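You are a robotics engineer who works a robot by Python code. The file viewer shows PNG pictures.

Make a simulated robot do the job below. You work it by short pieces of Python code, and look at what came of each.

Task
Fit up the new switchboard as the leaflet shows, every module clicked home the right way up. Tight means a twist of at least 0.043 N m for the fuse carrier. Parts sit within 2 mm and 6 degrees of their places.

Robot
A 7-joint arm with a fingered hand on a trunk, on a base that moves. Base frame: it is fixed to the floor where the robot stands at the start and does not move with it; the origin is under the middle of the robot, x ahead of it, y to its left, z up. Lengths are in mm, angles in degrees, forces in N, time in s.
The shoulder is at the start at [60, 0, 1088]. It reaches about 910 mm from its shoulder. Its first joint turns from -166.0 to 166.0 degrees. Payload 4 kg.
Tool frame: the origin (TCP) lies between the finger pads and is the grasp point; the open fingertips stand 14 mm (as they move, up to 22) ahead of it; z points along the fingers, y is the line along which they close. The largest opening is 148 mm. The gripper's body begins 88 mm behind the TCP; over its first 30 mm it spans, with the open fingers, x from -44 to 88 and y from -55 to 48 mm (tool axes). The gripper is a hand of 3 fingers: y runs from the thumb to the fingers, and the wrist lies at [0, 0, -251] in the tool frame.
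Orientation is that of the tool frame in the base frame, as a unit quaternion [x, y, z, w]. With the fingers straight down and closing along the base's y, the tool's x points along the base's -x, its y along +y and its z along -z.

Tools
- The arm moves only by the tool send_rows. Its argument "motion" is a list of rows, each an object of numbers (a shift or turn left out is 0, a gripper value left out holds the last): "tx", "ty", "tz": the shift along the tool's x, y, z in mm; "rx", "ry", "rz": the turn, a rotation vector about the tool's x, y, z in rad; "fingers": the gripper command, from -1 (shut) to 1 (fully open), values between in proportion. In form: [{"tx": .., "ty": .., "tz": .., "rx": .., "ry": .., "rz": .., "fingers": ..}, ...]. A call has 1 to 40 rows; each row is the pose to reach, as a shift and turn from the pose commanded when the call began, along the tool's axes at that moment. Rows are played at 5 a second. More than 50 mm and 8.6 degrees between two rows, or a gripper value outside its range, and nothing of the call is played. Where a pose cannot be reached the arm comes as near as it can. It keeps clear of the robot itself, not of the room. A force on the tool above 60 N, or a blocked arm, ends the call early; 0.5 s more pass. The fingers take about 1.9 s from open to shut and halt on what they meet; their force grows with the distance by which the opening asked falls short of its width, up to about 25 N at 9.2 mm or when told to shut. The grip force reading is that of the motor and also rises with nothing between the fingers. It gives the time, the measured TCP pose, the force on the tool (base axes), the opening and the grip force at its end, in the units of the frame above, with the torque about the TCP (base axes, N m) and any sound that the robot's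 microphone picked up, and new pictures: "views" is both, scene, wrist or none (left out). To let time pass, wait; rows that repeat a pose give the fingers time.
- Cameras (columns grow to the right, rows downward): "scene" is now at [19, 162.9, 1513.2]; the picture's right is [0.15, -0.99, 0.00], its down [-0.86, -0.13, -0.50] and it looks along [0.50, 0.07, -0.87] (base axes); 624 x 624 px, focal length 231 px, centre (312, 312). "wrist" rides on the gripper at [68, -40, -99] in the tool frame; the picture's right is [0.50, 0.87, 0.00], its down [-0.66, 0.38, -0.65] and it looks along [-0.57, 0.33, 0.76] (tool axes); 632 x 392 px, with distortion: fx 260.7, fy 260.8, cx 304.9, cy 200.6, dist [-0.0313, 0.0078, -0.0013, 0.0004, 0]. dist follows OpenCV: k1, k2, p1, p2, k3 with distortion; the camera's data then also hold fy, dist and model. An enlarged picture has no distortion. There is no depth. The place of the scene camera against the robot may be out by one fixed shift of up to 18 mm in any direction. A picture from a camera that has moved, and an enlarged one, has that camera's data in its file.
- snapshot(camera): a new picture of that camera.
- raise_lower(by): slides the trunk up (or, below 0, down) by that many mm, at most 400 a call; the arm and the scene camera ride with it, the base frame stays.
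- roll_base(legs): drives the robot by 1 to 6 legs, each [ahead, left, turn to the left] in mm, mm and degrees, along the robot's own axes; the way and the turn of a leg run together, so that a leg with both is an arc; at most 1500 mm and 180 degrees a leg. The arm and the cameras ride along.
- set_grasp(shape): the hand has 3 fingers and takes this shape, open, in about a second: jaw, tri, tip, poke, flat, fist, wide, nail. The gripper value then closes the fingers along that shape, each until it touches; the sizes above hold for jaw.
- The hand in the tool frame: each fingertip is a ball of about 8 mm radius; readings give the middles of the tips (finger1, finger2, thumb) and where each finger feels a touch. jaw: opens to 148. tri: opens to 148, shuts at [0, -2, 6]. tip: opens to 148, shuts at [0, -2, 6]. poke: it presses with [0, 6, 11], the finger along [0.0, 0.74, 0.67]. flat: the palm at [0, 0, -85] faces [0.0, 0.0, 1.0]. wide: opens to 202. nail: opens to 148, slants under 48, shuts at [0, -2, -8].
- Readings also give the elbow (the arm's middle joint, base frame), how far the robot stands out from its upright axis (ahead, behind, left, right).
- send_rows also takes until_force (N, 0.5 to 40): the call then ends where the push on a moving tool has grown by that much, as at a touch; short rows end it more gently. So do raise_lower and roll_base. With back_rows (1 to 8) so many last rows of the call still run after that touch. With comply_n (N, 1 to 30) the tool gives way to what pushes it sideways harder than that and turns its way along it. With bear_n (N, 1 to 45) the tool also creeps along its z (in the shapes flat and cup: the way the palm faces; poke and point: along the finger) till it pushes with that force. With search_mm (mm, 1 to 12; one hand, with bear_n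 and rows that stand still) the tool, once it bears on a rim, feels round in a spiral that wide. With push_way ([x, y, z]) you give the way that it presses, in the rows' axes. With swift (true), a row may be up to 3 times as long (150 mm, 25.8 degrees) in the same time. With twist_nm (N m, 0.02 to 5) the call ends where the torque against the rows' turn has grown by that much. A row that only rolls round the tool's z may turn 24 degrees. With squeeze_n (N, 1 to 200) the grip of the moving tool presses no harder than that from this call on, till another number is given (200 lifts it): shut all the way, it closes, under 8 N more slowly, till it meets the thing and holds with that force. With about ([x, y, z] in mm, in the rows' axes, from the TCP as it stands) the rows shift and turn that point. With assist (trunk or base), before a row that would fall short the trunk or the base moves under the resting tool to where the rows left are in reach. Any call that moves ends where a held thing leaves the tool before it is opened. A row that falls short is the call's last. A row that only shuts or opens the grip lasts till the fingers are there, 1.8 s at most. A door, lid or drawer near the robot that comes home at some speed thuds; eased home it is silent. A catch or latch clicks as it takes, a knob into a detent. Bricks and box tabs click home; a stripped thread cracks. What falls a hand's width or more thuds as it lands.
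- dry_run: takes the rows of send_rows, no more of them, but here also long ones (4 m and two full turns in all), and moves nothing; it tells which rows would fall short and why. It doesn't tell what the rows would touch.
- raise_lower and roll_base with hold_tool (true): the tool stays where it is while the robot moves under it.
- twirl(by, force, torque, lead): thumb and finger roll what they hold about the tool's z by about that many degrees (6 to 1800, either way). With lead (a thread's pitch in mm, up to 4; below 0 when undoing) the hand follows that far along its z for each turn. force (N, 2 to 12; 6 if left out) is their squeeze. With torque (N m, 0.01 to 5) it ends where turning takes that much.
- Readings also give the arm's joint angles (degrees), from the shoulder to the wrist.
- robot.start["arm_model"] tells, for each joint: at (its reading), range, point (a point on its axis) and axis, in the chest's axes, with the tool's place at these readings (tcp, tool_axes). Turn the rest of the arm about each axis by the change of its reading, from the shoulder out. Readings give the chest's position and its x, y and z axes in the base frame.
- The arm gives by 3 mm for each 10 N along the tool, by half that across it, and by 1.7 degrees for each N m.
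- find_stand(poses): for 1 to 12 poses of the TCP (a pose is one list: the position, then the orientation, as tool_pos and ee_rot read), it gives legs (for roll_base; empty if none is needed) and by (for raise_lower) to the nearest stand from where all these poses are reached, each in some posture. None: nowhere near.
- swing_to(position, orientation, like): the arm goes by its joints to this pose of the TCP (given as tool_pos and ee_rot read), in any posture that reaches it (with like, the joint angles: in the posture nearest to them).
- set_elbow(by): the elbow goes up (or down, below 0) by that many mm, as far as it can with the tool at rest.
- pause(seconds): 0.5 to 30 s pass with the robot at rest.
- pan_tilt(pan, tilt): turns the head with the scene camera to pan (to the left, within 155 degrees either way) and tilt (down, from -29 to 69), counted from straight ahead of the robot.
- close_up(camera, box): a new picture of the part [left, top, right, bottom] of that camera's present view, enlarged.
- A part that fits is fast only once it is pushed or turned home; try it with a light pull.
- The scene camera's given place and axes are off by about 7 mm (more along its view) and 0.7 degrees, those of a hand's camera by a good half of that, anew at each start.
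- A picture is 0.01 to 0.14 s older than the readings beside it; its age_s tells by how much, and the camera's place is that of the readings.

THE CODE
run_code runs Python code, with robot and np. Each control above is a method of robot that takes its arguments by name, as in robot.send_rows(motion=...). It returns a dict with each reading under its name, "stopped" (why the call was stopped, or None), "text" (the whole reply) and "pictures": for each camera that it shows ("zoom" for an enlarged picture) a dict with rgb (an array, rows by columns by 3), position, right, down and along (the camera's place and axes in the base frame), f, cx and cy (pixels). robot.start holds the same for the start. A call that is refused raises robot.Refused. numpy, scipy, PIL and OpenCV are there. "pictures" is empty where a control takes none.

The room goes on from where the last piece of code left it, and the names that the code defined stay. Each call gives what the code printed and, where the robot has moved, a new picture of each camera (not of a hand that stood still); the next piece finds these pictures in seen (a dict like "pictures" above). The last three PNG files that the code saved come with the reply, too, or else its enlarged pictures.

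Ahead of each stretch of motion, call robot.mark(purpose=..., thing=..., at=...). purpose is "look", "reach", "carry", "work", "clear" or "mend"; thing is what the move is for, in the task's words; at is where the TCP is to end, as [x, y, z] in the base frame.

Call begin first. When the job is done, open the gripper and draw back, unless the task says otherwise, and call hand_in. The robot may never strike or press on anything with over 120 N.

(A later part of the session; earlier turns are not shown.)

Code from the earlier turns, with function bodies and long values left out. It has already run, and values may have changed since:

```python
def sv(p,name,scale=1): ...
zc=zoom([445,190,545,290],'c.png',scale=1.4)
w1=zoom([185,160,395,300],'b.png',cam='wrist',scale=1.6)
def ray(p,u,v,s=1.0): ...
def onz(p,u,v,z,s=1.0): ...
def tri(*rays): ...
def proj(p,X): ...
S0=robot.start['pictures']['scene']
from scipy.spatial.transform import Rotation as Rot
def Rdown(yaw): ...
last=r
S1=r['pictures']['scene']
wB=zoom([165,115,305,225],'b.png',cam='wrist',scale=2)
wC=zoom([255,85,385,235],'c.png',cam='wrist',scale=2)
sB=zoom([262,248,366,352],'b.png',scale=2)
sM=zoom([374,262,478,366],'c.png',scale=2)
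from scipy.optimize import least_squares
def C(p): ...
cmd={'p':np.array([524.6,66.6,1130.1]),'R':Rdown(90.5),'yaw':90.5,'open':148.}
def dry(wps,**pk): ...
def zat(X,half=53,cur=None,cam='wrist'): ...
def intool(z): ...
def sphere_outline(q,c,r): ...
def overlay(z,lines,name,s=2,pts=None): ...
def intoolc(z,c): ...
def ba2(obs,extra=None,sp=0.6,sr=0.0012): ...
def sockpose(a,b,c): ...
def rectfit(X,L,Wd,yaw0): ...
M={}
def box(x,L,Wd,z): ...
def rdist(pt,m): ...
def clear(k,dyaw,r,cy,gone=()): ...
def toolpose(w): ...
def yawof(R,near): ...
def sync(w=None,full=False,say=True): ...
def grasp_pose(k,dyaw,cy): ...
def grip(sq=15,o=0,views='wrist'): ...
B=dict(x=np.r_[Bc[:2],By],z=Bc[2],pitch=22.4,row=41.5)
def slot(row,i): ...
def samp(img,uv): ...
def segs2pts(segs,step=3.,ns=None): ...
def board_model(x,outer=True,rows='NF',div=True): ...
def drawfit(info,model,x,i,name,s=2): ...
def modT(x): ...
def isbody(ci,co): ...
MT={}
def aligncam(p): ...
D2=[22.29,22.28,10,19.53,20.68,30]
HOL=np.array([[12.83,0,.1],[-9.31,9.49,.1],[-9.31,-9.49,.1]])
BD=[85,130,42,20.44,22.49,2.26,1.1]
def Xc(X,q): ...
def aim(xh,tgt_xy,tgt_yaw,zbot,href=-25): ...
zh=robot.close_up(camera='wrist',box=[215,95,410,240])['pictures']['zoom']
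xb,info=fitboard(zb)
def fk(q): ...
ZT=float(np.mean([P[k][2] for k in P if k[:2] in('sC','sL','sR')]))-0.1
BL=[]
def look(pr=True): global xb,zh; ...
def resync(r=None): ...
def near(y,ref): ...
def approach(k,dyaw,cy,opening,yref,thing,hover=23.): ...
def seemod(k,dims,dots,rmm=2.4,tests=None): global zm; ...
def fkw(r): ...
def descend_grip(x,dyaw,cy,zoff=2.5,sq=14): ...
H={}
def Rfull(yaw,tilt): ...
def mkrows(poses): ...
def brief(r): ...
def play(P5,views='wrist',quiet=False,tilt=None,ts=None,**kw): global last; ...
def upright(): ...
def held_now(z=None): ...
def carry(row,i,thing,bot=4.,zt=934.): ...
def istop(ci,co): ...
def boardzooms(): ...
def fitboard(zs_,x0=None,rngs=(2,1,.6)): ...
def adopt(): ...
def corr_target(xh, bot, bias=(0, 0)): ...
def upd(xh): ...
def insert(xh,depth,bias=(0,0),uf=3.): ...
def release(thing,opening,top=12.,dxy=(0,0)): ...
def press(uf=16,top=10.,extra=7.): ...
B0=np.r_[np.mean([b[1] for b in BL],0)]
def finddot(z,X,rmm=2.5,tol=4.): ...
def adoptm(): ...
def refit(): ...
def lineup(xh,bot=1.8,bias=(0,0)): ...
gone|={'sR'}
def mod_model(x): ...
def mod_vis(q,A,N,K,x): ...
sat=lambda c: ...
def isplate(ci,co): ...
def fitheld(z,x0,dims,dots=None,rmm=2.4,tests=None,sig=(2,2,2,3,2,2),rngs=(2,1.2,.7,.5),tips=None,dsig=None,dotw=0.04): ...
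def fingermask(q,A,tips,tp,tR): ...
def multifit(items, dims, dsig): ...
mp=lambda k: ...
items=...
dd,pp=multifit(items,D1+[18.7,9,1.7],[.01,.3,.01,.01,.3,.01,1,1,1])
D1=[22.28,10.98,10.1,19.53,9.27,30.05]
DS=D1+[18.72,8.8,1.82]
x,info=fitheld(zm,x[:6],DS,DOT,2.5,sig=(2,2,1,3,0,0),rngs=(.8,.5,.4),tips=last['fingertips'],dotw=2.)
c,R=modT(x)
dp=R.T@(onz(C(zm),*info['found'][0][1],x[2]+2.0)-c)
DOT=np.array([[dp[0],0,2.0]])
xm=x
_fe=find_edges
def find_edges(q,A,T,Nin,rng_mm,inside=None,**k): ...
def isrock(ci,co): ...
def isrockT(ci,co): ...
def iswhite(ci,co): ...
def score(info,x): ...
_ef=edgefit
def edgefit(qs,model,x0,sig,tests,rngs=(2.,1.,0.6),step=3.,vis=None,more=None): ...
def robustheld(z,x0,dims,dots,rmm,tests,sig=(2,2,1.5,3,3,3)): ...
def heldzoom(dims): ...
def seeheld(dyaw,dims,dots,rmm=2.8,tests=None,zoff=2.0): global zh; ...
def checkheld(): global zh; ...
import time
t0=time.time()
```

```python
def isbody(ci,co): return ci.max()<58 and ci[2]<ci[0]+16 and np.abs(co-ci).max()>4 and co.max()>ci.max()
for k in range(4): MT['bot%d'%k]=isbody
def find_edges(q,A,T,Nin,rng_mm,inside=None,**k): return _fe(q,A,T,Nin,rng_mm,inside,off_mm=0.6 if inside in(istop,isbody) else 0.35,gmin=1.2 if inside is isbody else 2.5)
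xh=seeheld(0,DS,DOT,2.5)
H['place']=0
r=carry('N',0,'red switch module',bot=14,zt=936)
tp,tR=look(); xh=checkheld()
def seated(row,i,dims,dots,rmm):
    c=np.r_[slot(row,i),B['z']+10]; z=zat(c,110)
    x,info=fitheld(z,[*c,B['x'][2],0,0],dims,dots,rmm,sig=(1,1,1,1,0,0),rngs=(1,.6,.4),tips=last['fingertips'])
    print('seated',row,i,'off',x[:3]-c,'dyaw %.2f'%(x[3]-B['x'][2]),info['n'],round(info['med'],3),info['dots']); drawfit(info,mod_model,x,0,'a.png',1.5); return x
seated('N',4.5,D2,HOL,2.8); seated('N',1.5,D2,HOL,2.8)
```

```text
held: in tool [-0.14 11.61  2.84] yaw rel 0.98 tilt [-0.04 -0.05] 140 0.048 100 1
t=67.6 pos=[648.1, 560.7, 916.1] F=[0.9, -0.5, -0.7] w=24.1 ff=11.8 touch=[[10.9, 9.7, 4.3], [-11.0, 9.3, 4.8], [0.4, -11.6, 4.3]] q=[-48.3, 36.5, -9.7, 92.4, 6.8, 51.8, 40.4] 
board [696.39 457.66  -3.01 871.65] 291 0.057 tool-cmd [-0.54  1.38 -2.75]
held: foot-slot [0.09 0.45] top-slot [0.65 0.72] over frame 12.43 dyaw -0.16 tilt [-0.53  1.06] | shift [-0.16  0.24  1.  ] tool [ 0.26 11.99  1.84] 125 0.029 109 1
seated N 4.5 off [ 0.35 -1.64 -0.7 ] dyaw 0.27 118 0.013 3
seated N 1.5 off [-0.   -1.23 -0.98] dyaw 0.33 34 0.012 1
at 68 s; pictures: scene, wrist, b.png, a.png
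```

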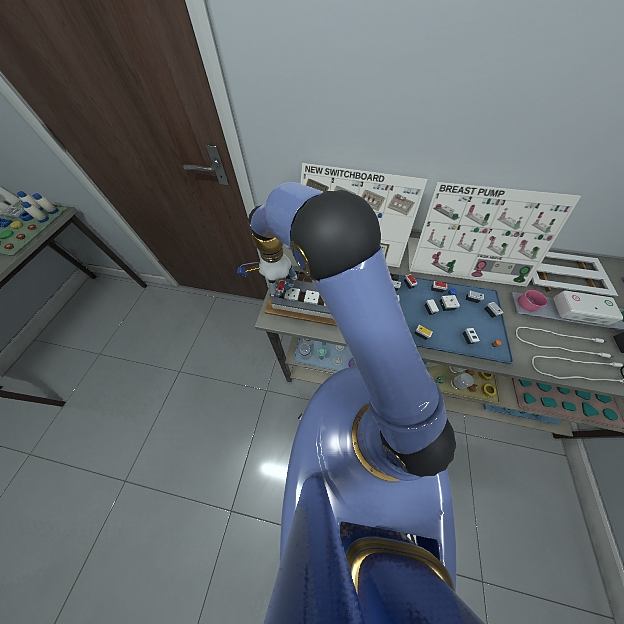

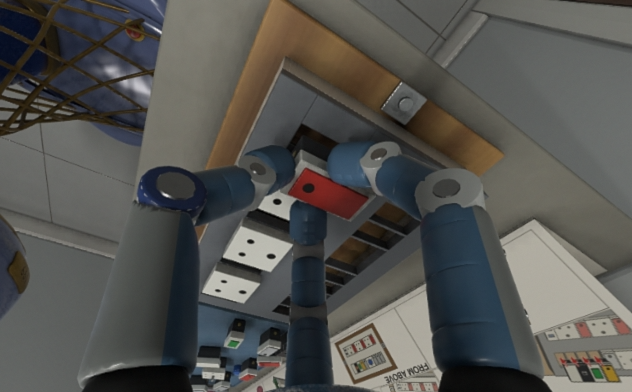

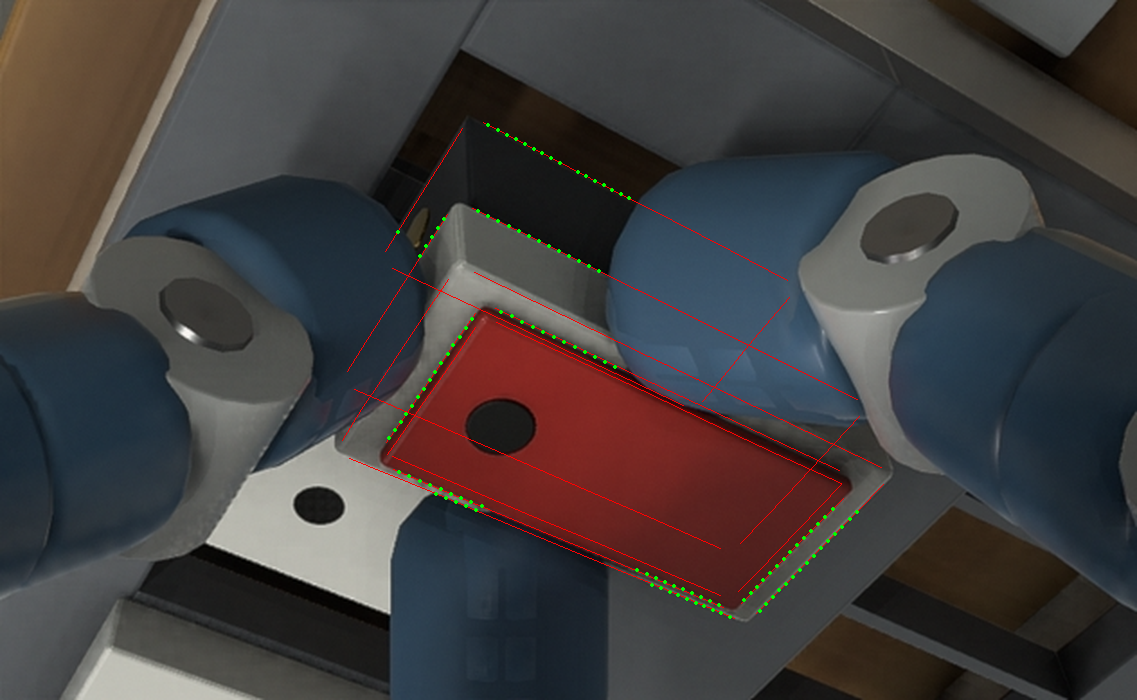

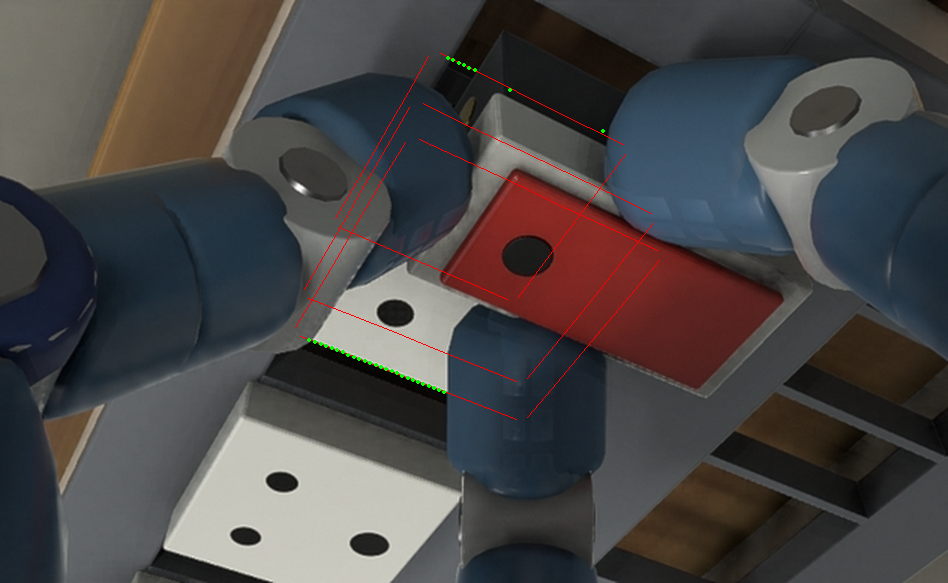

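```python
def board_modelT(x):
    S=board_model(x[:11]); Rt=Rot.from_rotvec(np.radians([x[11],x[12],0])).as_matrix(); c=np.array([x[13],x[14],x[3]])
    return [(c+Rt@(a-c),c+Rt@(b-c),Rt@n,k) for a,b,n,k in S]
FILLED={('N',1.5):2,('N',4.5):2,('N',7.5):2}
def occl(q,A,boxes):
    ok=np.ones(len(A),bool); o=q['position']
    for c,R,lo,hi in boxes:
        oo=R.T@(o-c); d=(A-o)@R
        with np.errstate(divide='ignore',invalid='ignore'):
            t1=(lo-oo)/d; t2=(hi-oo)/d
        tn=np.minimum(t1,t2).max(1); tf=np.maximum(t1,t2).min(1); ok&=~((tn<tf)&(tn<1.0))
    return ok
G=[np.eye(3),np.zeros(3)]
def L(z):
    # picture with its camera pose put right against the board
    return dict(z,position=G[0]@np.array(z['position'])+G[1],right=G[0]@z['right'],down=G[0]@z['down'],along=G[0]@z['along'])
def look(pr=True,held=True,draw=None):
    global zh,xb,binfo
    zb=boardzooms(); tp,tR=toolpose(zb[0]); tips=last['fingertips']; Rb=Rot.from_euler('z',B0[2],degrees=True).as_matrix()
    B.update(x=B0[:3].copy(),z=B0[3])
    boxes=[(np.r_[slot(*k),B0[3]],Rb,np.array([-24.5,-w*11.25-2,-1]),np.array([24.5,w*11.25+2,13.])) for k,w in FILLED.items()]
    if held and 'c' in H:
        d=H['dims']; boxes.append((tp+tR@H['c'],tR@H['R'],np.array([-d[0]-1.5,-d[1]-1.5,-12]),np.array([d[0]+1.5,d[1]+1.5,3]))); boxes.append((tp+tR@H['c'],tR@H['R'],np.array([-d[3]-1,-d[4]-1,-31]),np.array([d[3]+1,d[4]+1,0])))
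    vis=lambda q,A,N,K,x: fingermask(q,A,tips,tp,tR)&occl(q,A,boxes)
    qs=[C(q) for q in zb]
    x,info=edgefit(qs,board_modelT,np.r_[B0,BD,0,0,tp[0],tp[1]],[2,2,.5,2]+[0]*11,{'t':istop},rngs=(3,2,1),step=3,vis=vis)
    xb,info=edgefit(qs,board_modelT,x,[2,2,.5,2]+[0]*7+[.3,.3,0,0],{'t':istop},rngs=(1,.6,.4),step=2.5,vis=vis); binfo=info
    Rt=Rot.from_rotvec(np.radians([xb[11],xb[12],0])).as_matrix(); c=np.array([xb[13],xb[14],xb[3]])
    Rs=Rt@Rot.from_euler('z',xb[2],degrees=True).as_matrix(); ps=c+Rt@(np.array([xb[0],xb[1],xb[3]])-c)
    G[0]=Rb@Rs.T; G[1]=B0[[0,1,3]]-G[0]@ps
    zh=L(robot.close_up(camera='wrist',box=[215,95,410,240])['pictures']['zoom']); tp,tR=toolpose(zh); BL.append((cmd['yaw'],xb[:4].copy(),info['n'],xb[11:13].copy()))
    if pr: print('board',xb[:4],'tilt',xb[11:13],info['n'],round(info['med'],3),round(info['score']),'tool-cmd',tp-cmd['p'])
    if draw is not None: drawfit(info,board_modelT,xb,draw,'c.png',1.6)
    return tp,tR
_hz=heldzoom
def checkheld():
    global zh
    zh=L(_hz(H['dims'])); tp,tR=toolpose(zh)
    c,R=held_now(); rv=np.degrees(Rot.from_matrix(R@Rot.from_euler('z',np.arctan2(R[1,0],R[0,0])).as_matrix().T).as_rotvec())
    x0=[*c,np.degrees(np.arctan2(R[1,0],R[0,0])),rv[0],rv[1]]
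    x,info=robustheld(zh,x0,H['dims'],H['dots'],H['rmm'],H['tests'],sig=(1,1,.6,1.5,1.5,1.5))
    c2,R2=modT(x); d=c2+R2@[0,0,-30]-(c+R@[0,0,-30]); s=slot(*H['slot']); b=c2+R2@[0,0,-30]; upd(x)
    H['err']=b[:2]-s; H['bot']=b[2]-B['z']
    print('held: foot-slot',b[:2]-s,'top-slot',c2[:2]-s,'over frame %.2f'%(b[2]-B['z']),'dyaw %.2f'%near(x[3]-B['x'][2],0),'tilt',x[4:6],'| shift',d,'tool',H['c'],info['n'],round(info['med'],3),round(info['score']),info['dots'])
    drawfit(info,mod_model,x,0,'b.png',1.8); return x
def seated(row,i,dims,dots,rmm,name='a.png'):
    c=np.r_[slot(row,i),B['z']+10]; z=L(zat(c,110))
    x,info=fitheld(z,[*c,B['x'][2],0,0],dims,dots,rmm,sig=(1,1,1,1,0,0),rngs=(1,.6,.4),tips=last['fingertips'])
    print('seated',row,i,'off',x[:3]-c,'dyaw %.2f'%(x[3]-B['x'][2]),info['n'],round(info['med'],3),info['dots'],[(h[:2],(onz(C(z),*d,c[2]+h[2])-c-Rot.from_euler('z',B0[2],degrees=True).apply(h))[:2]) for h,d in info['found']]); drawfit(info,mod_model,x,0,name,1.5); return x
tp,tR=look(draw=0); xh=checkheld()
seated('N',7.5,D2,HOL,2.8);seated('N',4.5,D2,HOL,2.8)
```

```text
board [696.33 457.76  -3.06 872.02] tilt [-0.13  0.31] 294 0.037 229 tool-cmd [-0.6   0.39 -2.96]
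held: foot-slot [-0.01  0.3 ] top-slot [0.4  0.51] over frame 12.13 dyaw -0.13 tilt [-0.4   0.77] | shift [-0.01  0.    0.01] tool [ 0.27 11.99  1.83] 124 0.027 109 1
seated N 7.5 off [ 1.08 -4.22 -2.34] dyaw 0.02 127 0.019 0 []
seated N 4.5 off [-0.19 -0.39 -0.01] dyaw 0.25 153 0.069 3 [(array([12.83,  0.  ]), array([-0.14, -0.11])), (array([-9.31,  9.49]), array([-0.28, -0.25])), (array([-9.31, -9.49]), array([-0.23, -0.13]))]
at 68 s; pictures: c.png, b.png, a.png
```

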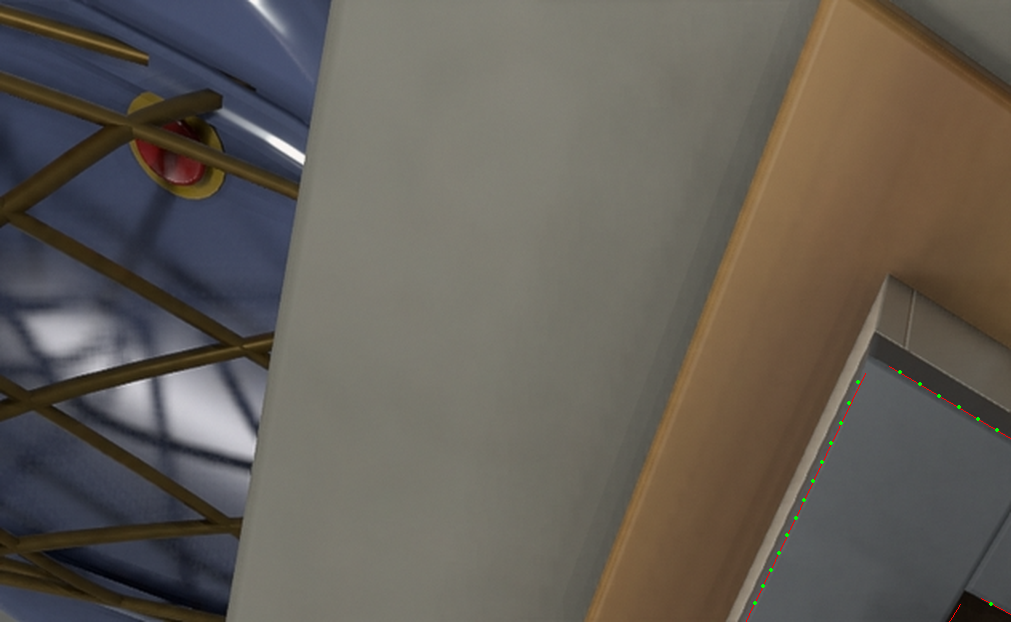

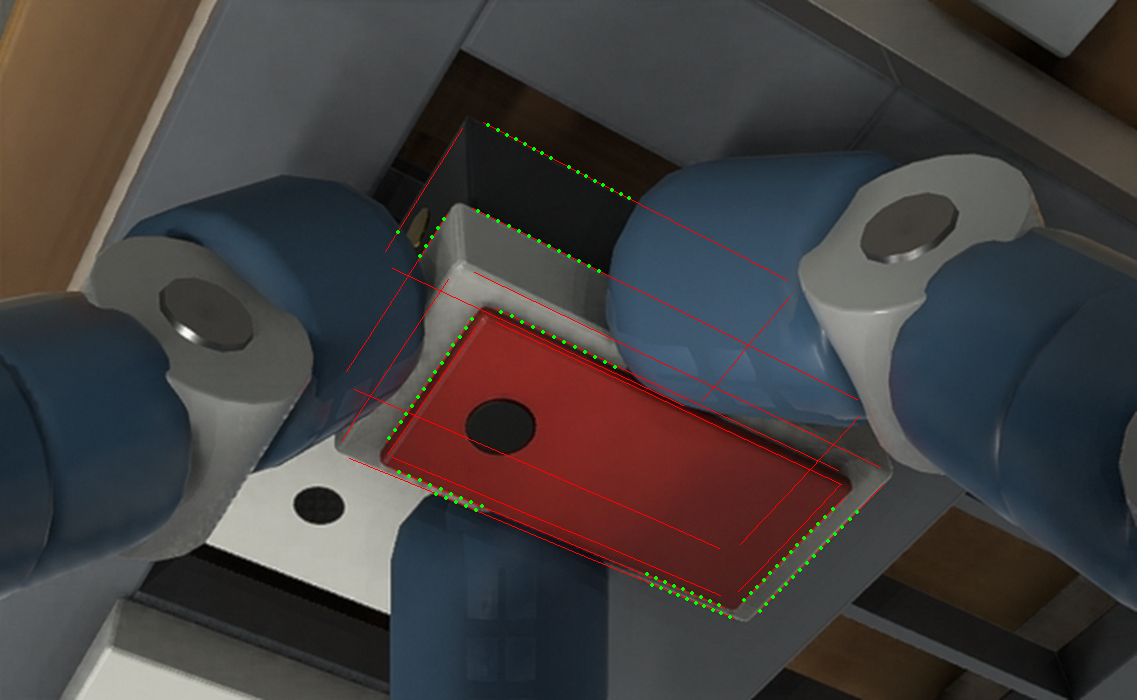

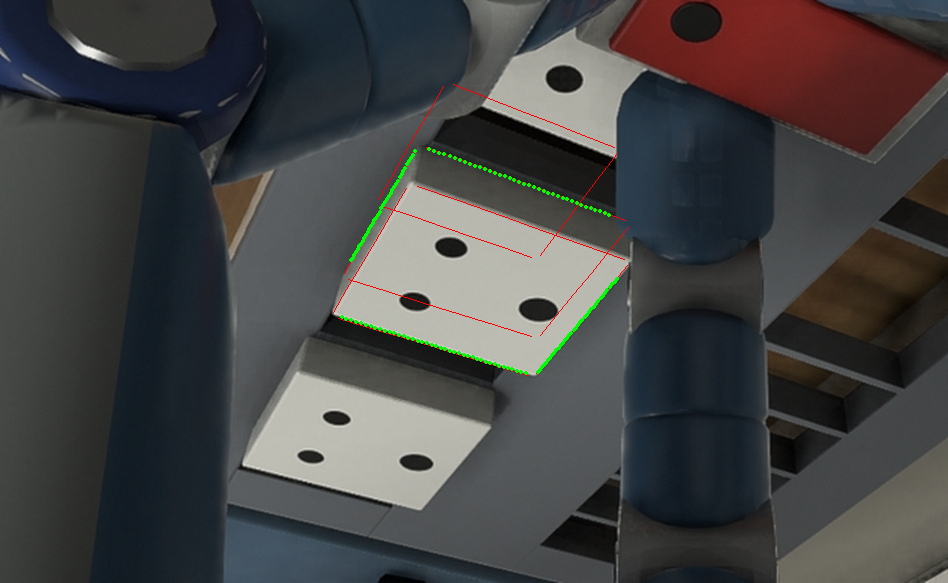

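```python
def adopt(): cmd['p']=toolpose(zh)[0]
r=lineup(xh,1.8,(0,0.2))
tp,tR=look(); xh=checkheld()
print(last['fingertips'])
if np.abs(H['err']).max()<1.8:
    depth=30+H['c'][2]-(10+max(t[2] for t in last['fingertips'][:2])+8.3); print(depth)
    r=insert(xh,depth,(0,0.2)); tp,tR=look(); xh=checkheld()
```

```text
t=69.0 pos=[650.0, 560.7, 905.9] F=[-0.7, -0.2, -0.3] w=23.2 ff=12.6 touch=[[11.3, 10.5, 4.9], [-10.7, 9.8, 4.7], [-0.1, -10.5, 5.2]] q=[-48.1, 37.3, -9.5, 92.9, 6.9, 50.5, 40.2] 
board [696.96 457.19  -3.11 873.21] tilt [-0.11  0.29] 257 0.034 208 tool-cmd [ 0.08 -0.49  1.11]
held: foot-slot [ 0.61 -0.3 ] top-slot [ 0.29 -0.13] over frame 2.94 dyaw -0.15 tilt [-0.33 -0.62] | shift [0.56 0.01 0.03] tool [ 0.24 11.83  1.81] 116 0.026 100 1
[[16.4, 9.7, 5.0], [-15.3, 9.9, 4.8], [-0.5, -16.3, 5.0]]
8.505012772142418
t=70.8 pos=[647.9, 560.1, 896.8] F=[0.8, 0.1, 1.0] w=23.2 ff=12.4 touch=[[10.3, 9.4, 4.8], [-10.4, 10.1, 5.0], [0.0, -11.3, 4.9]] q=[-48.1, 38.0, -9.3, 93.4, 7.0, 49.2, 40.2] ["stopped in row 5: the force on the tool changed by as much as was asked; the commanded pose now lies on the row's line, as far along as the tool got"]
board [696.33 456.66  -3.08 872.32] tilt [-0.    0.34] 233 0.031 191 tool-cmd [-0.15  0.29 -0.  ]
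held: foot-slot [0.29 0.17] top-slot [-0.41 -0.13] over frame -5.95 dyaw 0.31 tilt [ 0.58 -1.34] | shift [0.46 0.5  0.25] tool [ 0.26 11.93  1.57] 128 0.027 103 1
at 71 s; pictures: scene, wrist, b.png
```

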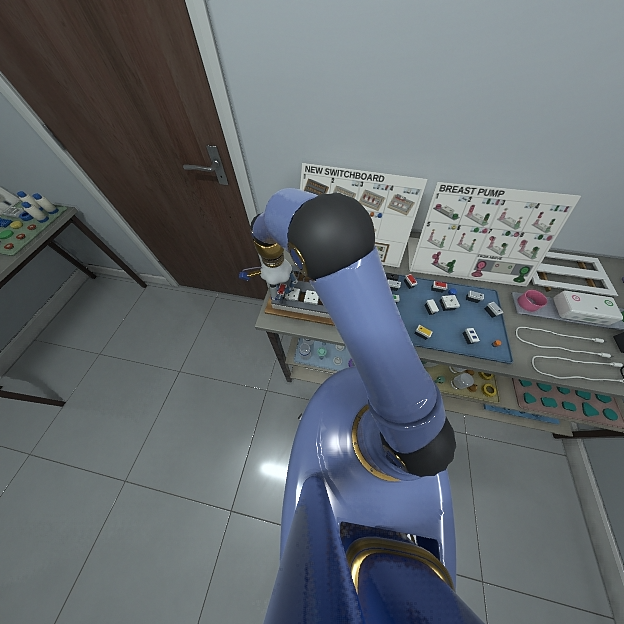

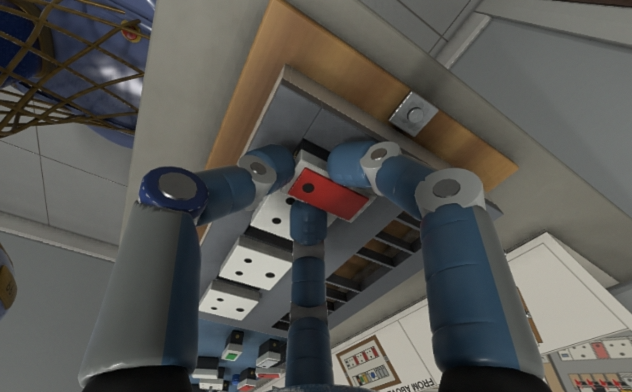

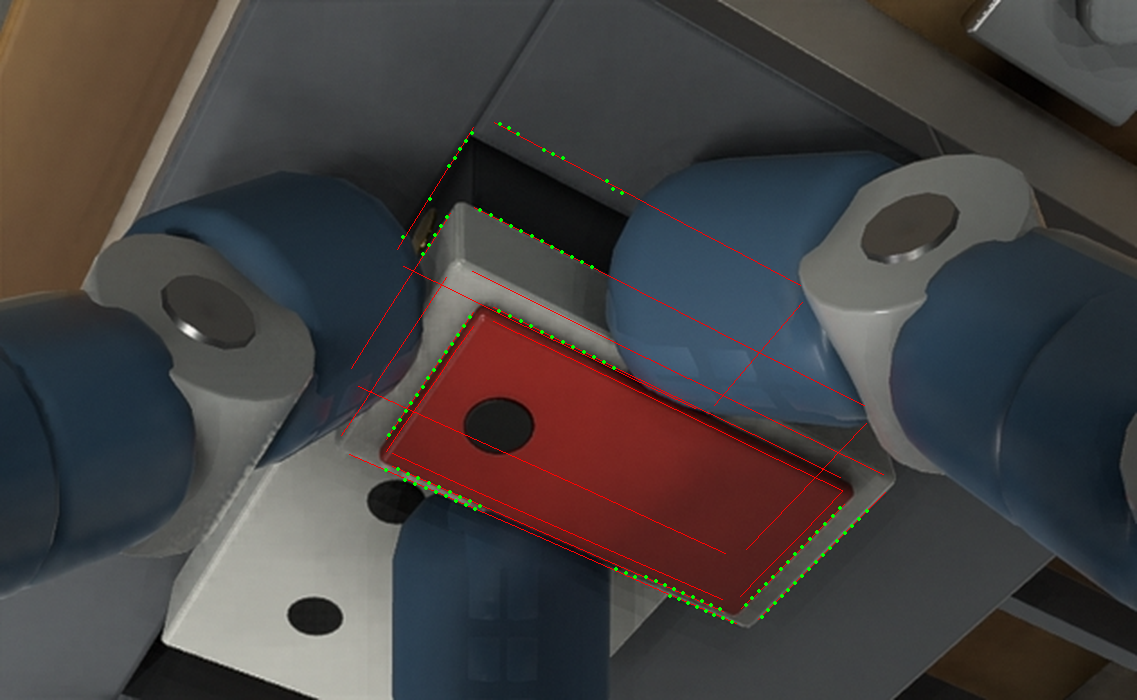

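```python
def letgo(thing,opening):
    adopt(); p=cmd['p'].copy(); y=cmd['yaw']; robot.mark(purpose='carry',thing=thing,at=p.tolist())
    return play([[*p,y,opening]])
def dropped(name='a.png'):
    # height of the let-go module's face over the frame
    tp,tR=look(held=False); c=np.r_[slot(*H['slot']),B['z']]; z=L(zat(c+[0,0,12],85)); best=None
    for h in (11.5,14,17,20,23):
        try: x,info=fitheld(z,[*c[:2],c[2]+h,B['x'][2],0,0],H['dims'],H['dots'] if False else None,H['rmm'],tests=H['tests'],sig=(.4,.4,2,.7,1,1),rngs=(1,.6,.4),tips=last['fingertips'])
        except ValueError: continue
        if best is None or info['score']>best[1]['score']: best=(x,info)
    x,info=best; print('let go: off',x[:3]-c,'dyaw %.2f'%(x[3]-B['x'][2]),'tilt',x[4:6],info['n'],round(info['score'])); drawfit(info,mod_model,x,0,name,1.8); return x[2]-c[2]
r=letgo('red switch module',33)
h=dropped()
```

```text
t=72.3 pos=[648.0, 559.7, 896.8] F=[-0.9, 0.1, 1.3] w=32.0 ff=0.0 touch=None q=[-48.0, 38.0, -9.3, 93.4, 7.0, 49.2, 40.1] 
board [696.39 456.67  -3.06 872.38] tilt [-0.01  0.33] 286 0.035 227 tool-cmd [ 0.12 -0.44  0.05]
let go: off [ 0.23 -0.19 24.23] dyaw 0.26 tilt [0.97 0.06] 215 189
at 72 s; pictures: scene, wrist, a.png
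```

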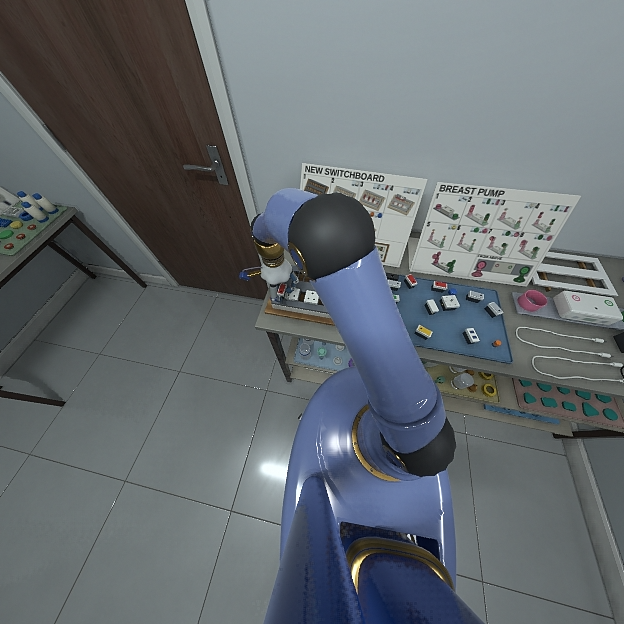

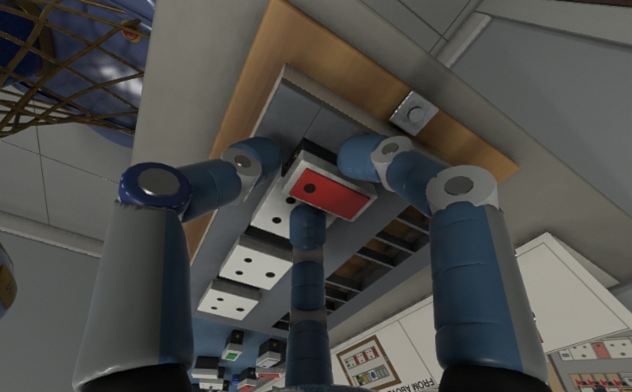

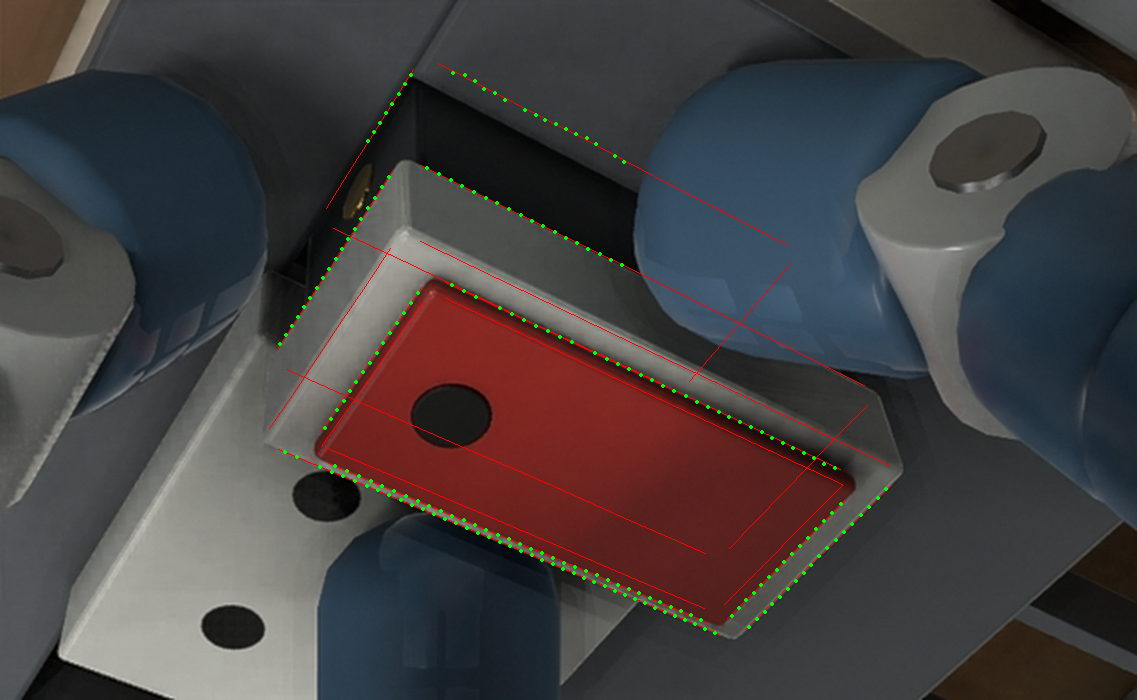

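```python
def overtop(thing,top,open_first=None):
    adopt(); p=cmd['p'].copy(); y=cmd['yaw']; o=open_first or cmd['open']; xy=slot(*H['slot'])-Rdown(y)[:2,1]*1.0
    zc=max(B0[3]+top+14.5+3,p[2]+5); robot.mark(purpose='work',thing=thing,at=[*xy,B0[3]+25])
    P5=([[*p,y,o]] if open_first else [])+[[*p[:2],p[2]+(zc-p[2])*.35,y,o],[*p[:2],p[2]+(zc-p[2])*.8,y,o],[*((p[:2]+xy)/2),zc,y,o-4],[*xy,zc,y,o/2],[*xy,zc,y,0]]
    return play(P5,tilt=(0,0),ts=([0] if open_first else [])+[0,.3,.7,1,1])
def press(uf=16,top=10.,extra=8.):
    p=cmd['p'].copy(); y=cmd['yaw']; zc=B0[3]+top+13.8
    n=max(2,int(np.ceil((p[2]-zc-2)/4.5)))
    zs_=list(np.linspace(p[2],zc+2,n+1)[1:])+list(np.arange(zc-0.5,zc-extra-.1,-2.5))
    r=play([[*p[:2],z_,y,0] for z_ in zs_],until_force=uf)
    if r['stopped']: resync()
    return r
r=overtop('red switch module',26.1)
r=press(top=11,extra=9)
tp,tR=look(held=False); print('tool over frame',tp[2]-B['z']); adopt(); sv(zh,'a.png',1.6)
```

```text
t=74.6 pos=[660.0, 559.3, 915.0] F=[-0.5, -0.1, 0.6] w=0.1 ff=11.9 touch=None q=[-46.8, 37.4, -9.3, 90.8, 7.1, 52.1, 39.1] 
t=76.9 pos=[659.7, 559.5, 896.9] F=[0.7, -0.2, 2.1] w=0.1 ff=12.3 touch=None q=[-46.5, 39.0, -8.9, 91.4, 7.3, 49.9, 39.0] ['heard: snap', "stopped in row 8: the force on the tool changed by as much as was asked; the commanded pose now lies on the row's line, as far along as the tool got"]
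board [696.09 456.85  -3.02 872.84] tilt [0.03 0.39] 199 0.036 167 tool-cmd [ 0.33  0.28 -0.52]
tool over frame 25.08226458795116
at 77 s; pictures: scene, wrist, a.png
```

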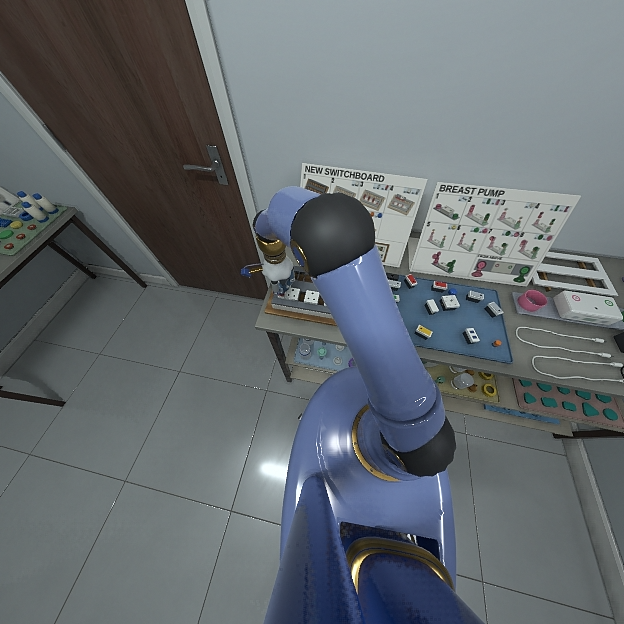

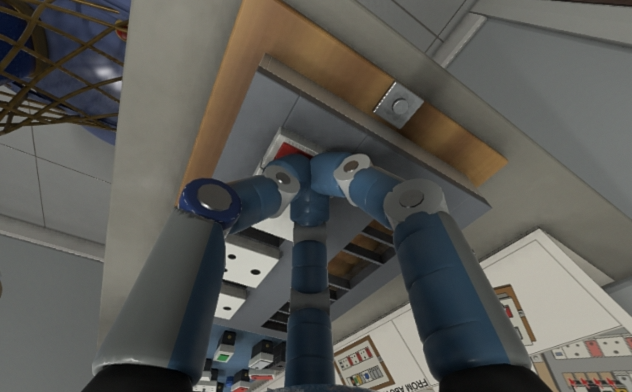

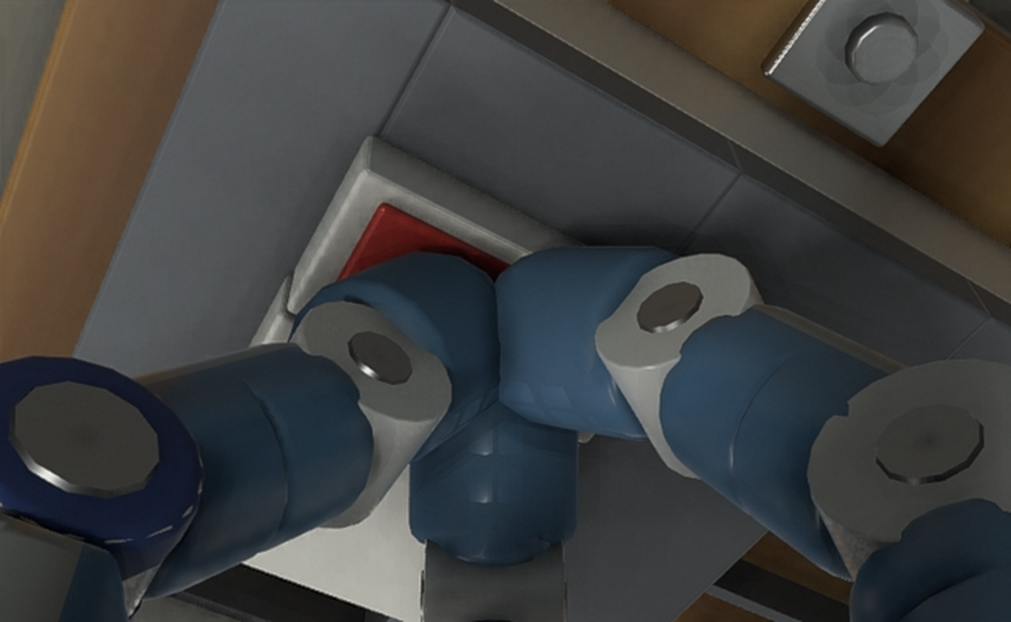

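```python
gone|={'r1'}; FILLED[('N',0)]=1
print('pump leaflet foot L',onz(C(sM),428,108,825,2),'foot mid',onz(C(sM),1248,218,825,2),'board leaflet foot R',onz(C(sM),305,66,825,2),onz(C(sB),402,12,825,2))
for n,a,b in [('SB TL',(253.5,130.5),(303,163)),('SB TR',(358,141),(427,178)),('BP TL',(366,143),(438,182)),('BP TR',(485,152),(582,194.5))]:
    print(n,*tri(ray(C(S0),*a),ray(C(S1),*b)))
print('pump foot R',onz(C(zc),66,422,825,1.4))
for k,pz in zip(['r2','r3'],[pp[8],pp[9]]): M[k]['x'][2]=pz[3]
M['yel']['x'][2]=-116.3
```

```text
pump leaflet foot L [864.6  110.33 825.  ] foot mid [ 857.09 -139.58  825.  ] board leaflet foot R [876.62 148.68 825.  ] [914.59 567.94 825.  ]
SB TL [1057.22  550.52 1088.2 ] [0.40882568985008716, 0.4088256898500718]
SB TR [1034.38  136.59 1083.78] [0.15034710196052659, 0.15034710196066692]
BP TL [1006.76  107.31 1090.04] [0.9211541666362939, 0.9211541666362271]
BP TR [1007.22 -315.75 1085.93] [0.1419368548910418, 0.14193685489077035]
pump foot R [ 855.89 -311.87  825.  ]
at 77 s; pictures: none, as the robot has not moved
```

```python
def seemod(k,dims,dots,rmm=2.5,tests=None):
    global zm
    c=np.r_[M[k]['x'][:2],ZT]; zm=zat(c-[0,0,6],100 if dims[1]>20 else 80); best=None
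    for rg in [(2.5,1.5,1,.6,.4),(1,.6,.4)]:
        x,info=fitheld(zm,[*c,M[k]['x'][2],0,0],dims,dots,rmm,tests=tests,sig=(2,2,.8,3,0,0),rngs=rg,tips=last['fingertips'],dotw=.08)
        if best is None or info['score']>best[1]['score']: best=(x,info)
    x,info=best
    print(k,'seen',x[:4],'map',M[k]['x'],info['n'],round(info['med'],3),round(info['score']),info['dots'],'tool-cmd',toolpose(zm)[0]-cmd['p']); drawfit(info,mod_model,x,0,'a.png',1.5)
    H['seen']=info['score']; return x
def okgrip(): return last.get('touch') is not None and all(t is not None for t in last['touch']) and len(last['touch'])==3
def fetch(k,dyaw,yref,thing,dims,dots,slot_,place,cy=9.5,op=37,tests=None,bot=14,zoff=3.0,zt=936):
    global xm,xh
    approach(k,dyaw,cy,op,yref,thing); xm=seemod(k,dims,dots,tests=tests)
    assert H['seen']>50 and np.linalg.norm(xm[:2]-M[k]['x'][:2])<4
    adoptm(); descend_grip(xm,dyaw,cy,zoff=zoff,sq=12); assert okgrip()
    xh=seeheld(dyaw,dims,dots,2.5,tests); assert abs(xh[4])<5 and abs(xh[5])<5
    gone.add(k); H['place']=place
    carry(*slot_,thing,bot=bot,zt=zt); look(); xh=checkheld()
fetch('r2',0,27,'red switch module',DS,DOT,('N',3),0)
```

```text
t=80.0 pos=[787.0, 112.4, 884.8] F=[-0.7, -0.3, 0.4] w=37.1 ff=0.0 touch=None q=[10.2, 42.6, -4.1, 86.9, 3.8, 50.9, -42.4] 
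r2 seen [796.37 117.12 857.11  27.45] map [796.61 118.27  27.37] 214 0.052 156 1 tool-cmd [-1.96 -1.84  0.2 ]
t=82.3 pos=[788.7, 114.8, 858.0] F=[0.7, 0.5, 0.5] w=24.3 ff=11.6 touch=[[11.3, 9.2, 5.1], [-11.1, 9.0, 4.3], [-0.1, -11.4, 4.9]] q=[10.1, 45.3, -3.9, 86.9, 3.9, 48.1, -42.2] 
   move err (fk) [ 0.67  0.9  -1.19]
held: in tool [ 0.37 10.7   0.47] yaw rel 1.22 tilt [-0.42  0.2 ] 161 0.039 120 1
t=85.4 pos=[647.0, 492.0, 915.1] F=[0.6, -0.3, -0.3] w=24.3 ff=11.3 touch=[[11.1, 9.6, 4.5], [-10.1, 10.7, 5.8], [0.7, -10.0, 5.3]] q=[-40.4, 29.9, -7.0, 103.9, 4.8, 46.1, 35.5] 
board [695.88 456.71  -2.8  873.11] tilt [0.15 0.34] 476 0.066 303 tool-cmd [ 1.62  0.1  -0.88]
held: foot-slot [ 3.02 -0.22] top-slot [ 3.2  -0.12] over frame 13.34 dyaw 0.01 tilt [-0.19  0.35] | shift [ 1.3  -0.09  0.17] tool [ 0.23 12.3   0.32] 119 0.035 102 1
at 85 s; pictures: scene, wrist, a.png, b.png
```

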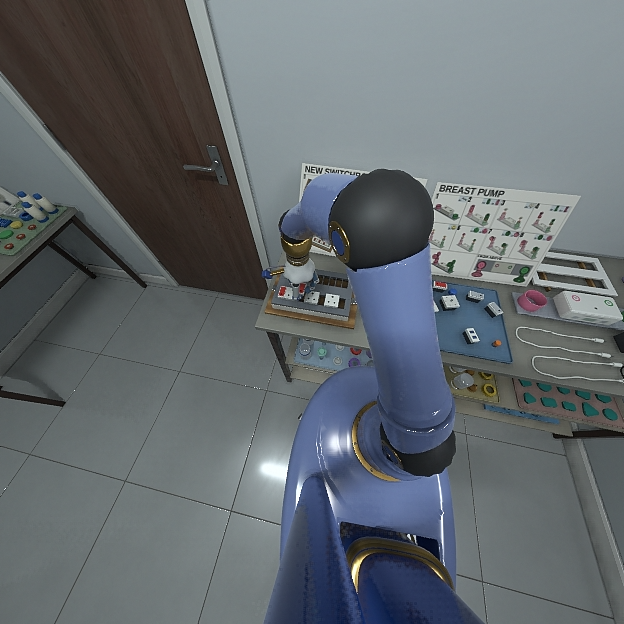

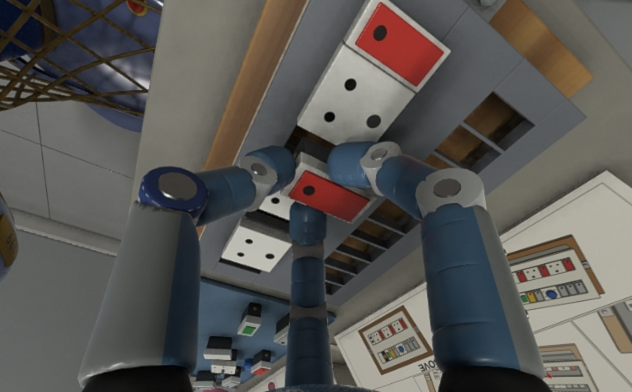

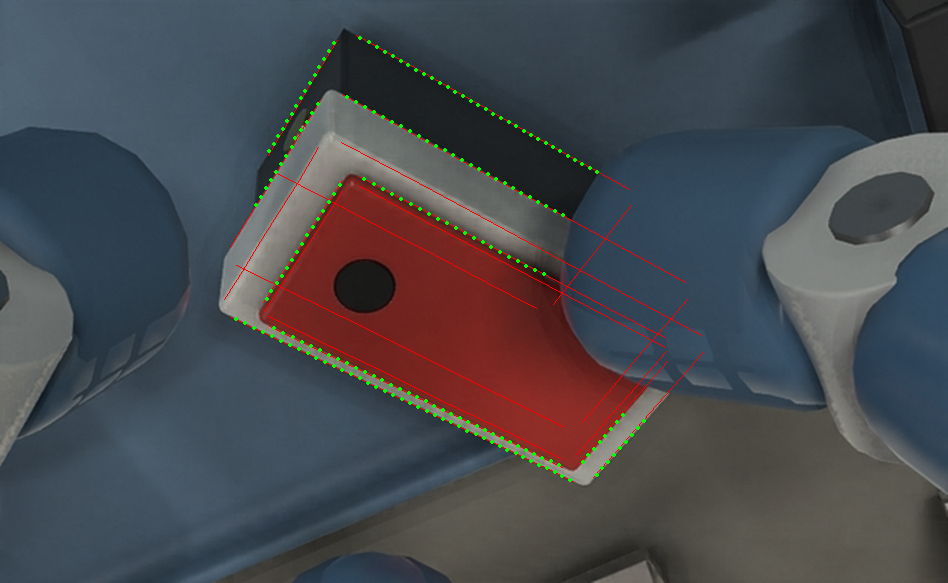

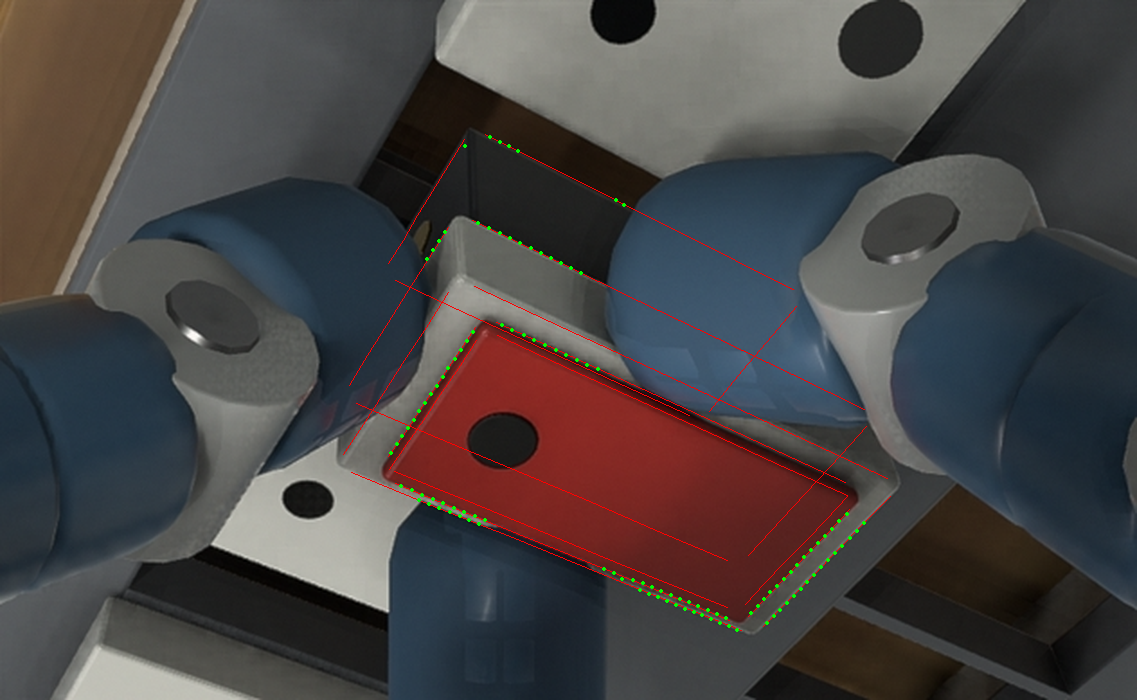

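```python
def setin(nb=10.,bias=(0,0)):
    global xh
    lineup(xh,1.8,bias); look(); xh=checkheld()
    assert np.abs(H['err']).max()<1.8 and H['bot']>-1.5
    depth=min(14,30+H['c'][2]-(nb+15.6)); r=insert(xh,depth,bias); look(); xh=checkheld(); return r
r=setin()
```

```text
t=86.8 pos=[643.9, 493.9, 903.9] F=[1.4, 0.4, -0.3] w=24.0 ff=12.3 touch=[[11.4, 10.2, 4.9], [-11.0, 9.8, 4.7], [0.3, -9.8, 4.9]] q=[-40.6, 30.9, -6.7, 104.8, 5.0, 44.2, 35.8] 
board [696.33 456.82  -2.91 871.63] tilt [0.08 0.14] 397 0.045 294 tool-cmd [-0.39  1.5   0.22]
held: foot-slot [-0.53  2.06] top-slot [0.03 1.8 ] over frame 2.02 dyaw 0.45 tilt [0.49 1.07] | shift [-0.05  0.45  0.02] tool [ 0.44 12.55  0.31] 118 0.025 105 1
Traceback (most recent call last):
  File "code53", line 7, in <module>
    r=setin()
  File "code53", line 5, in setin
    assert np.abs(H['err']).max()<1.8 and H['bot']>-1.5
           ^^^^^^^^^^^^^^^^^^^^^^^^^^^^^^^^^^^^^^^^^^^^
AssertionError
at 87 s; pictures: scene, wrist, b.png
```

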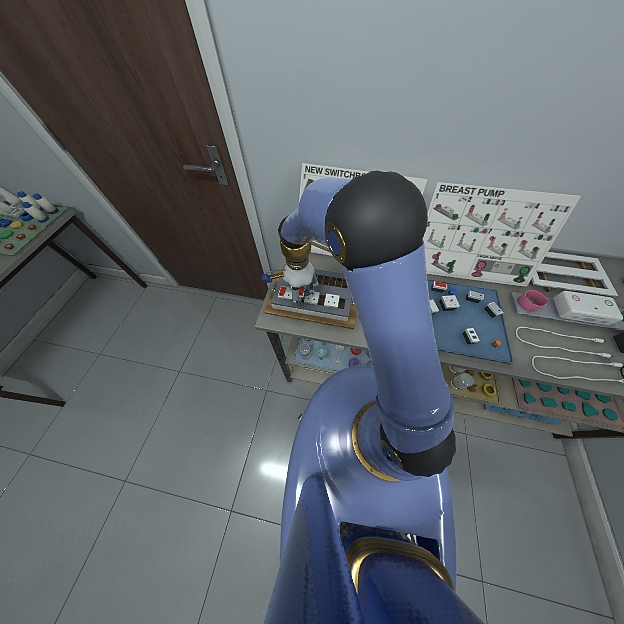

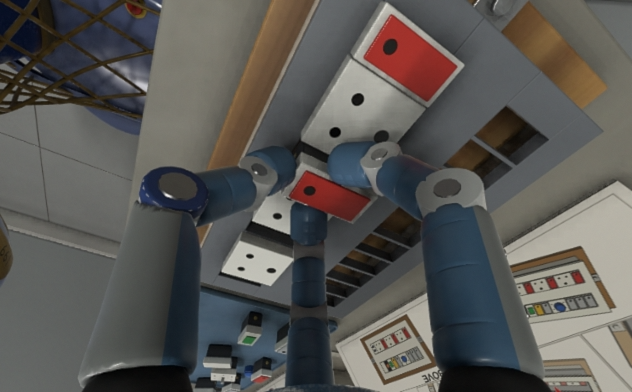

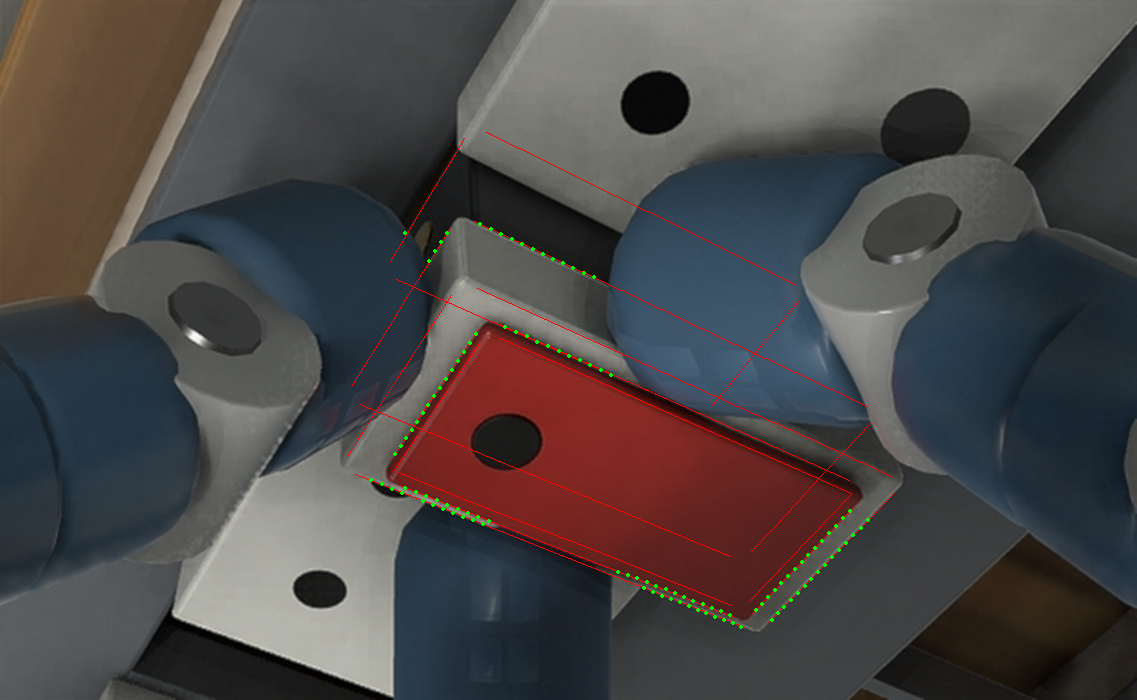

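```python
def setin(nb=10.,bias=(0,0),first=True):
    global xh
    if first: lineup(xh,1.8,bias); look(); xh=checkheld()
    if np.abs(H['err']).max()>1.3 and H['bot']>0.3: lineup(xh,1.2,bias); look(); xh=checkheld()
    assert np.abs(H['err']).max()<1.5 and H['bot']>-1.5
    depth=min(14,30+H['c'][2]-(nb+15.4)); r=insert(xh,depth,bias); look(); xh=checkheld(); return r
r=setin(first=False)
```

```text
t=87.4 pos=[643.4, 493.6, 903.9] F=[0.6, 0.9, 0.2] w=24.0 ff=11.6 touch=[[9.9, 10.2, 4.9], [-11.0, 10.9, 4.6], [-0.5, -10.5, 4.8]] q=[-40.6, 30.9, -6.8, 104.9, 5.1, 44.1, 36.1] 
board [695.14 456.96  -2.88 871.92] tilt [0.04 0.03] 403 0.043 295 tool-cmd [-0.28  0.95  0.45]
held: foot-slot [-0.26  0.81] top-slot [0.41 0.44] over frame 1.48 dyaw -0.35 tilt [0.7  1.28] | shift [ 0.08 -0.16 -0.18] tool [ 0.18 12.76  0.49] 113 0.028 101 1
t=88.6 pos=[644.6, 492.9, 897.7] F=[0.5, 1.0, 2.4] w=23.9 ff=12.7 touch=[[10.4, 9.2, 4.3], [-11.3, 10.6, 5.3], [-0.5, -10.3, 5.4]] q=[-40.4, 31.6, -6.7, 105.1, 5.2, 43.1, 35.9] 
board [697.   455.25  -2.95 872.53] tilt [0.03 0.02] 361 0.045 269 tool-cmd [ 0.28  0.14 -0.23]
held: foot-slot [0.42 0.37] top-slot [ 0.66 -0.05] over frame -4.90 dyaw -0.14 tilt [0.8  0.45] | shift [0.21 0.26 0.42] tool [ 0.38 12.53  0.06] 120 0.022 105 1
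at 89 s; pictures: scene, wrist, b.png
```

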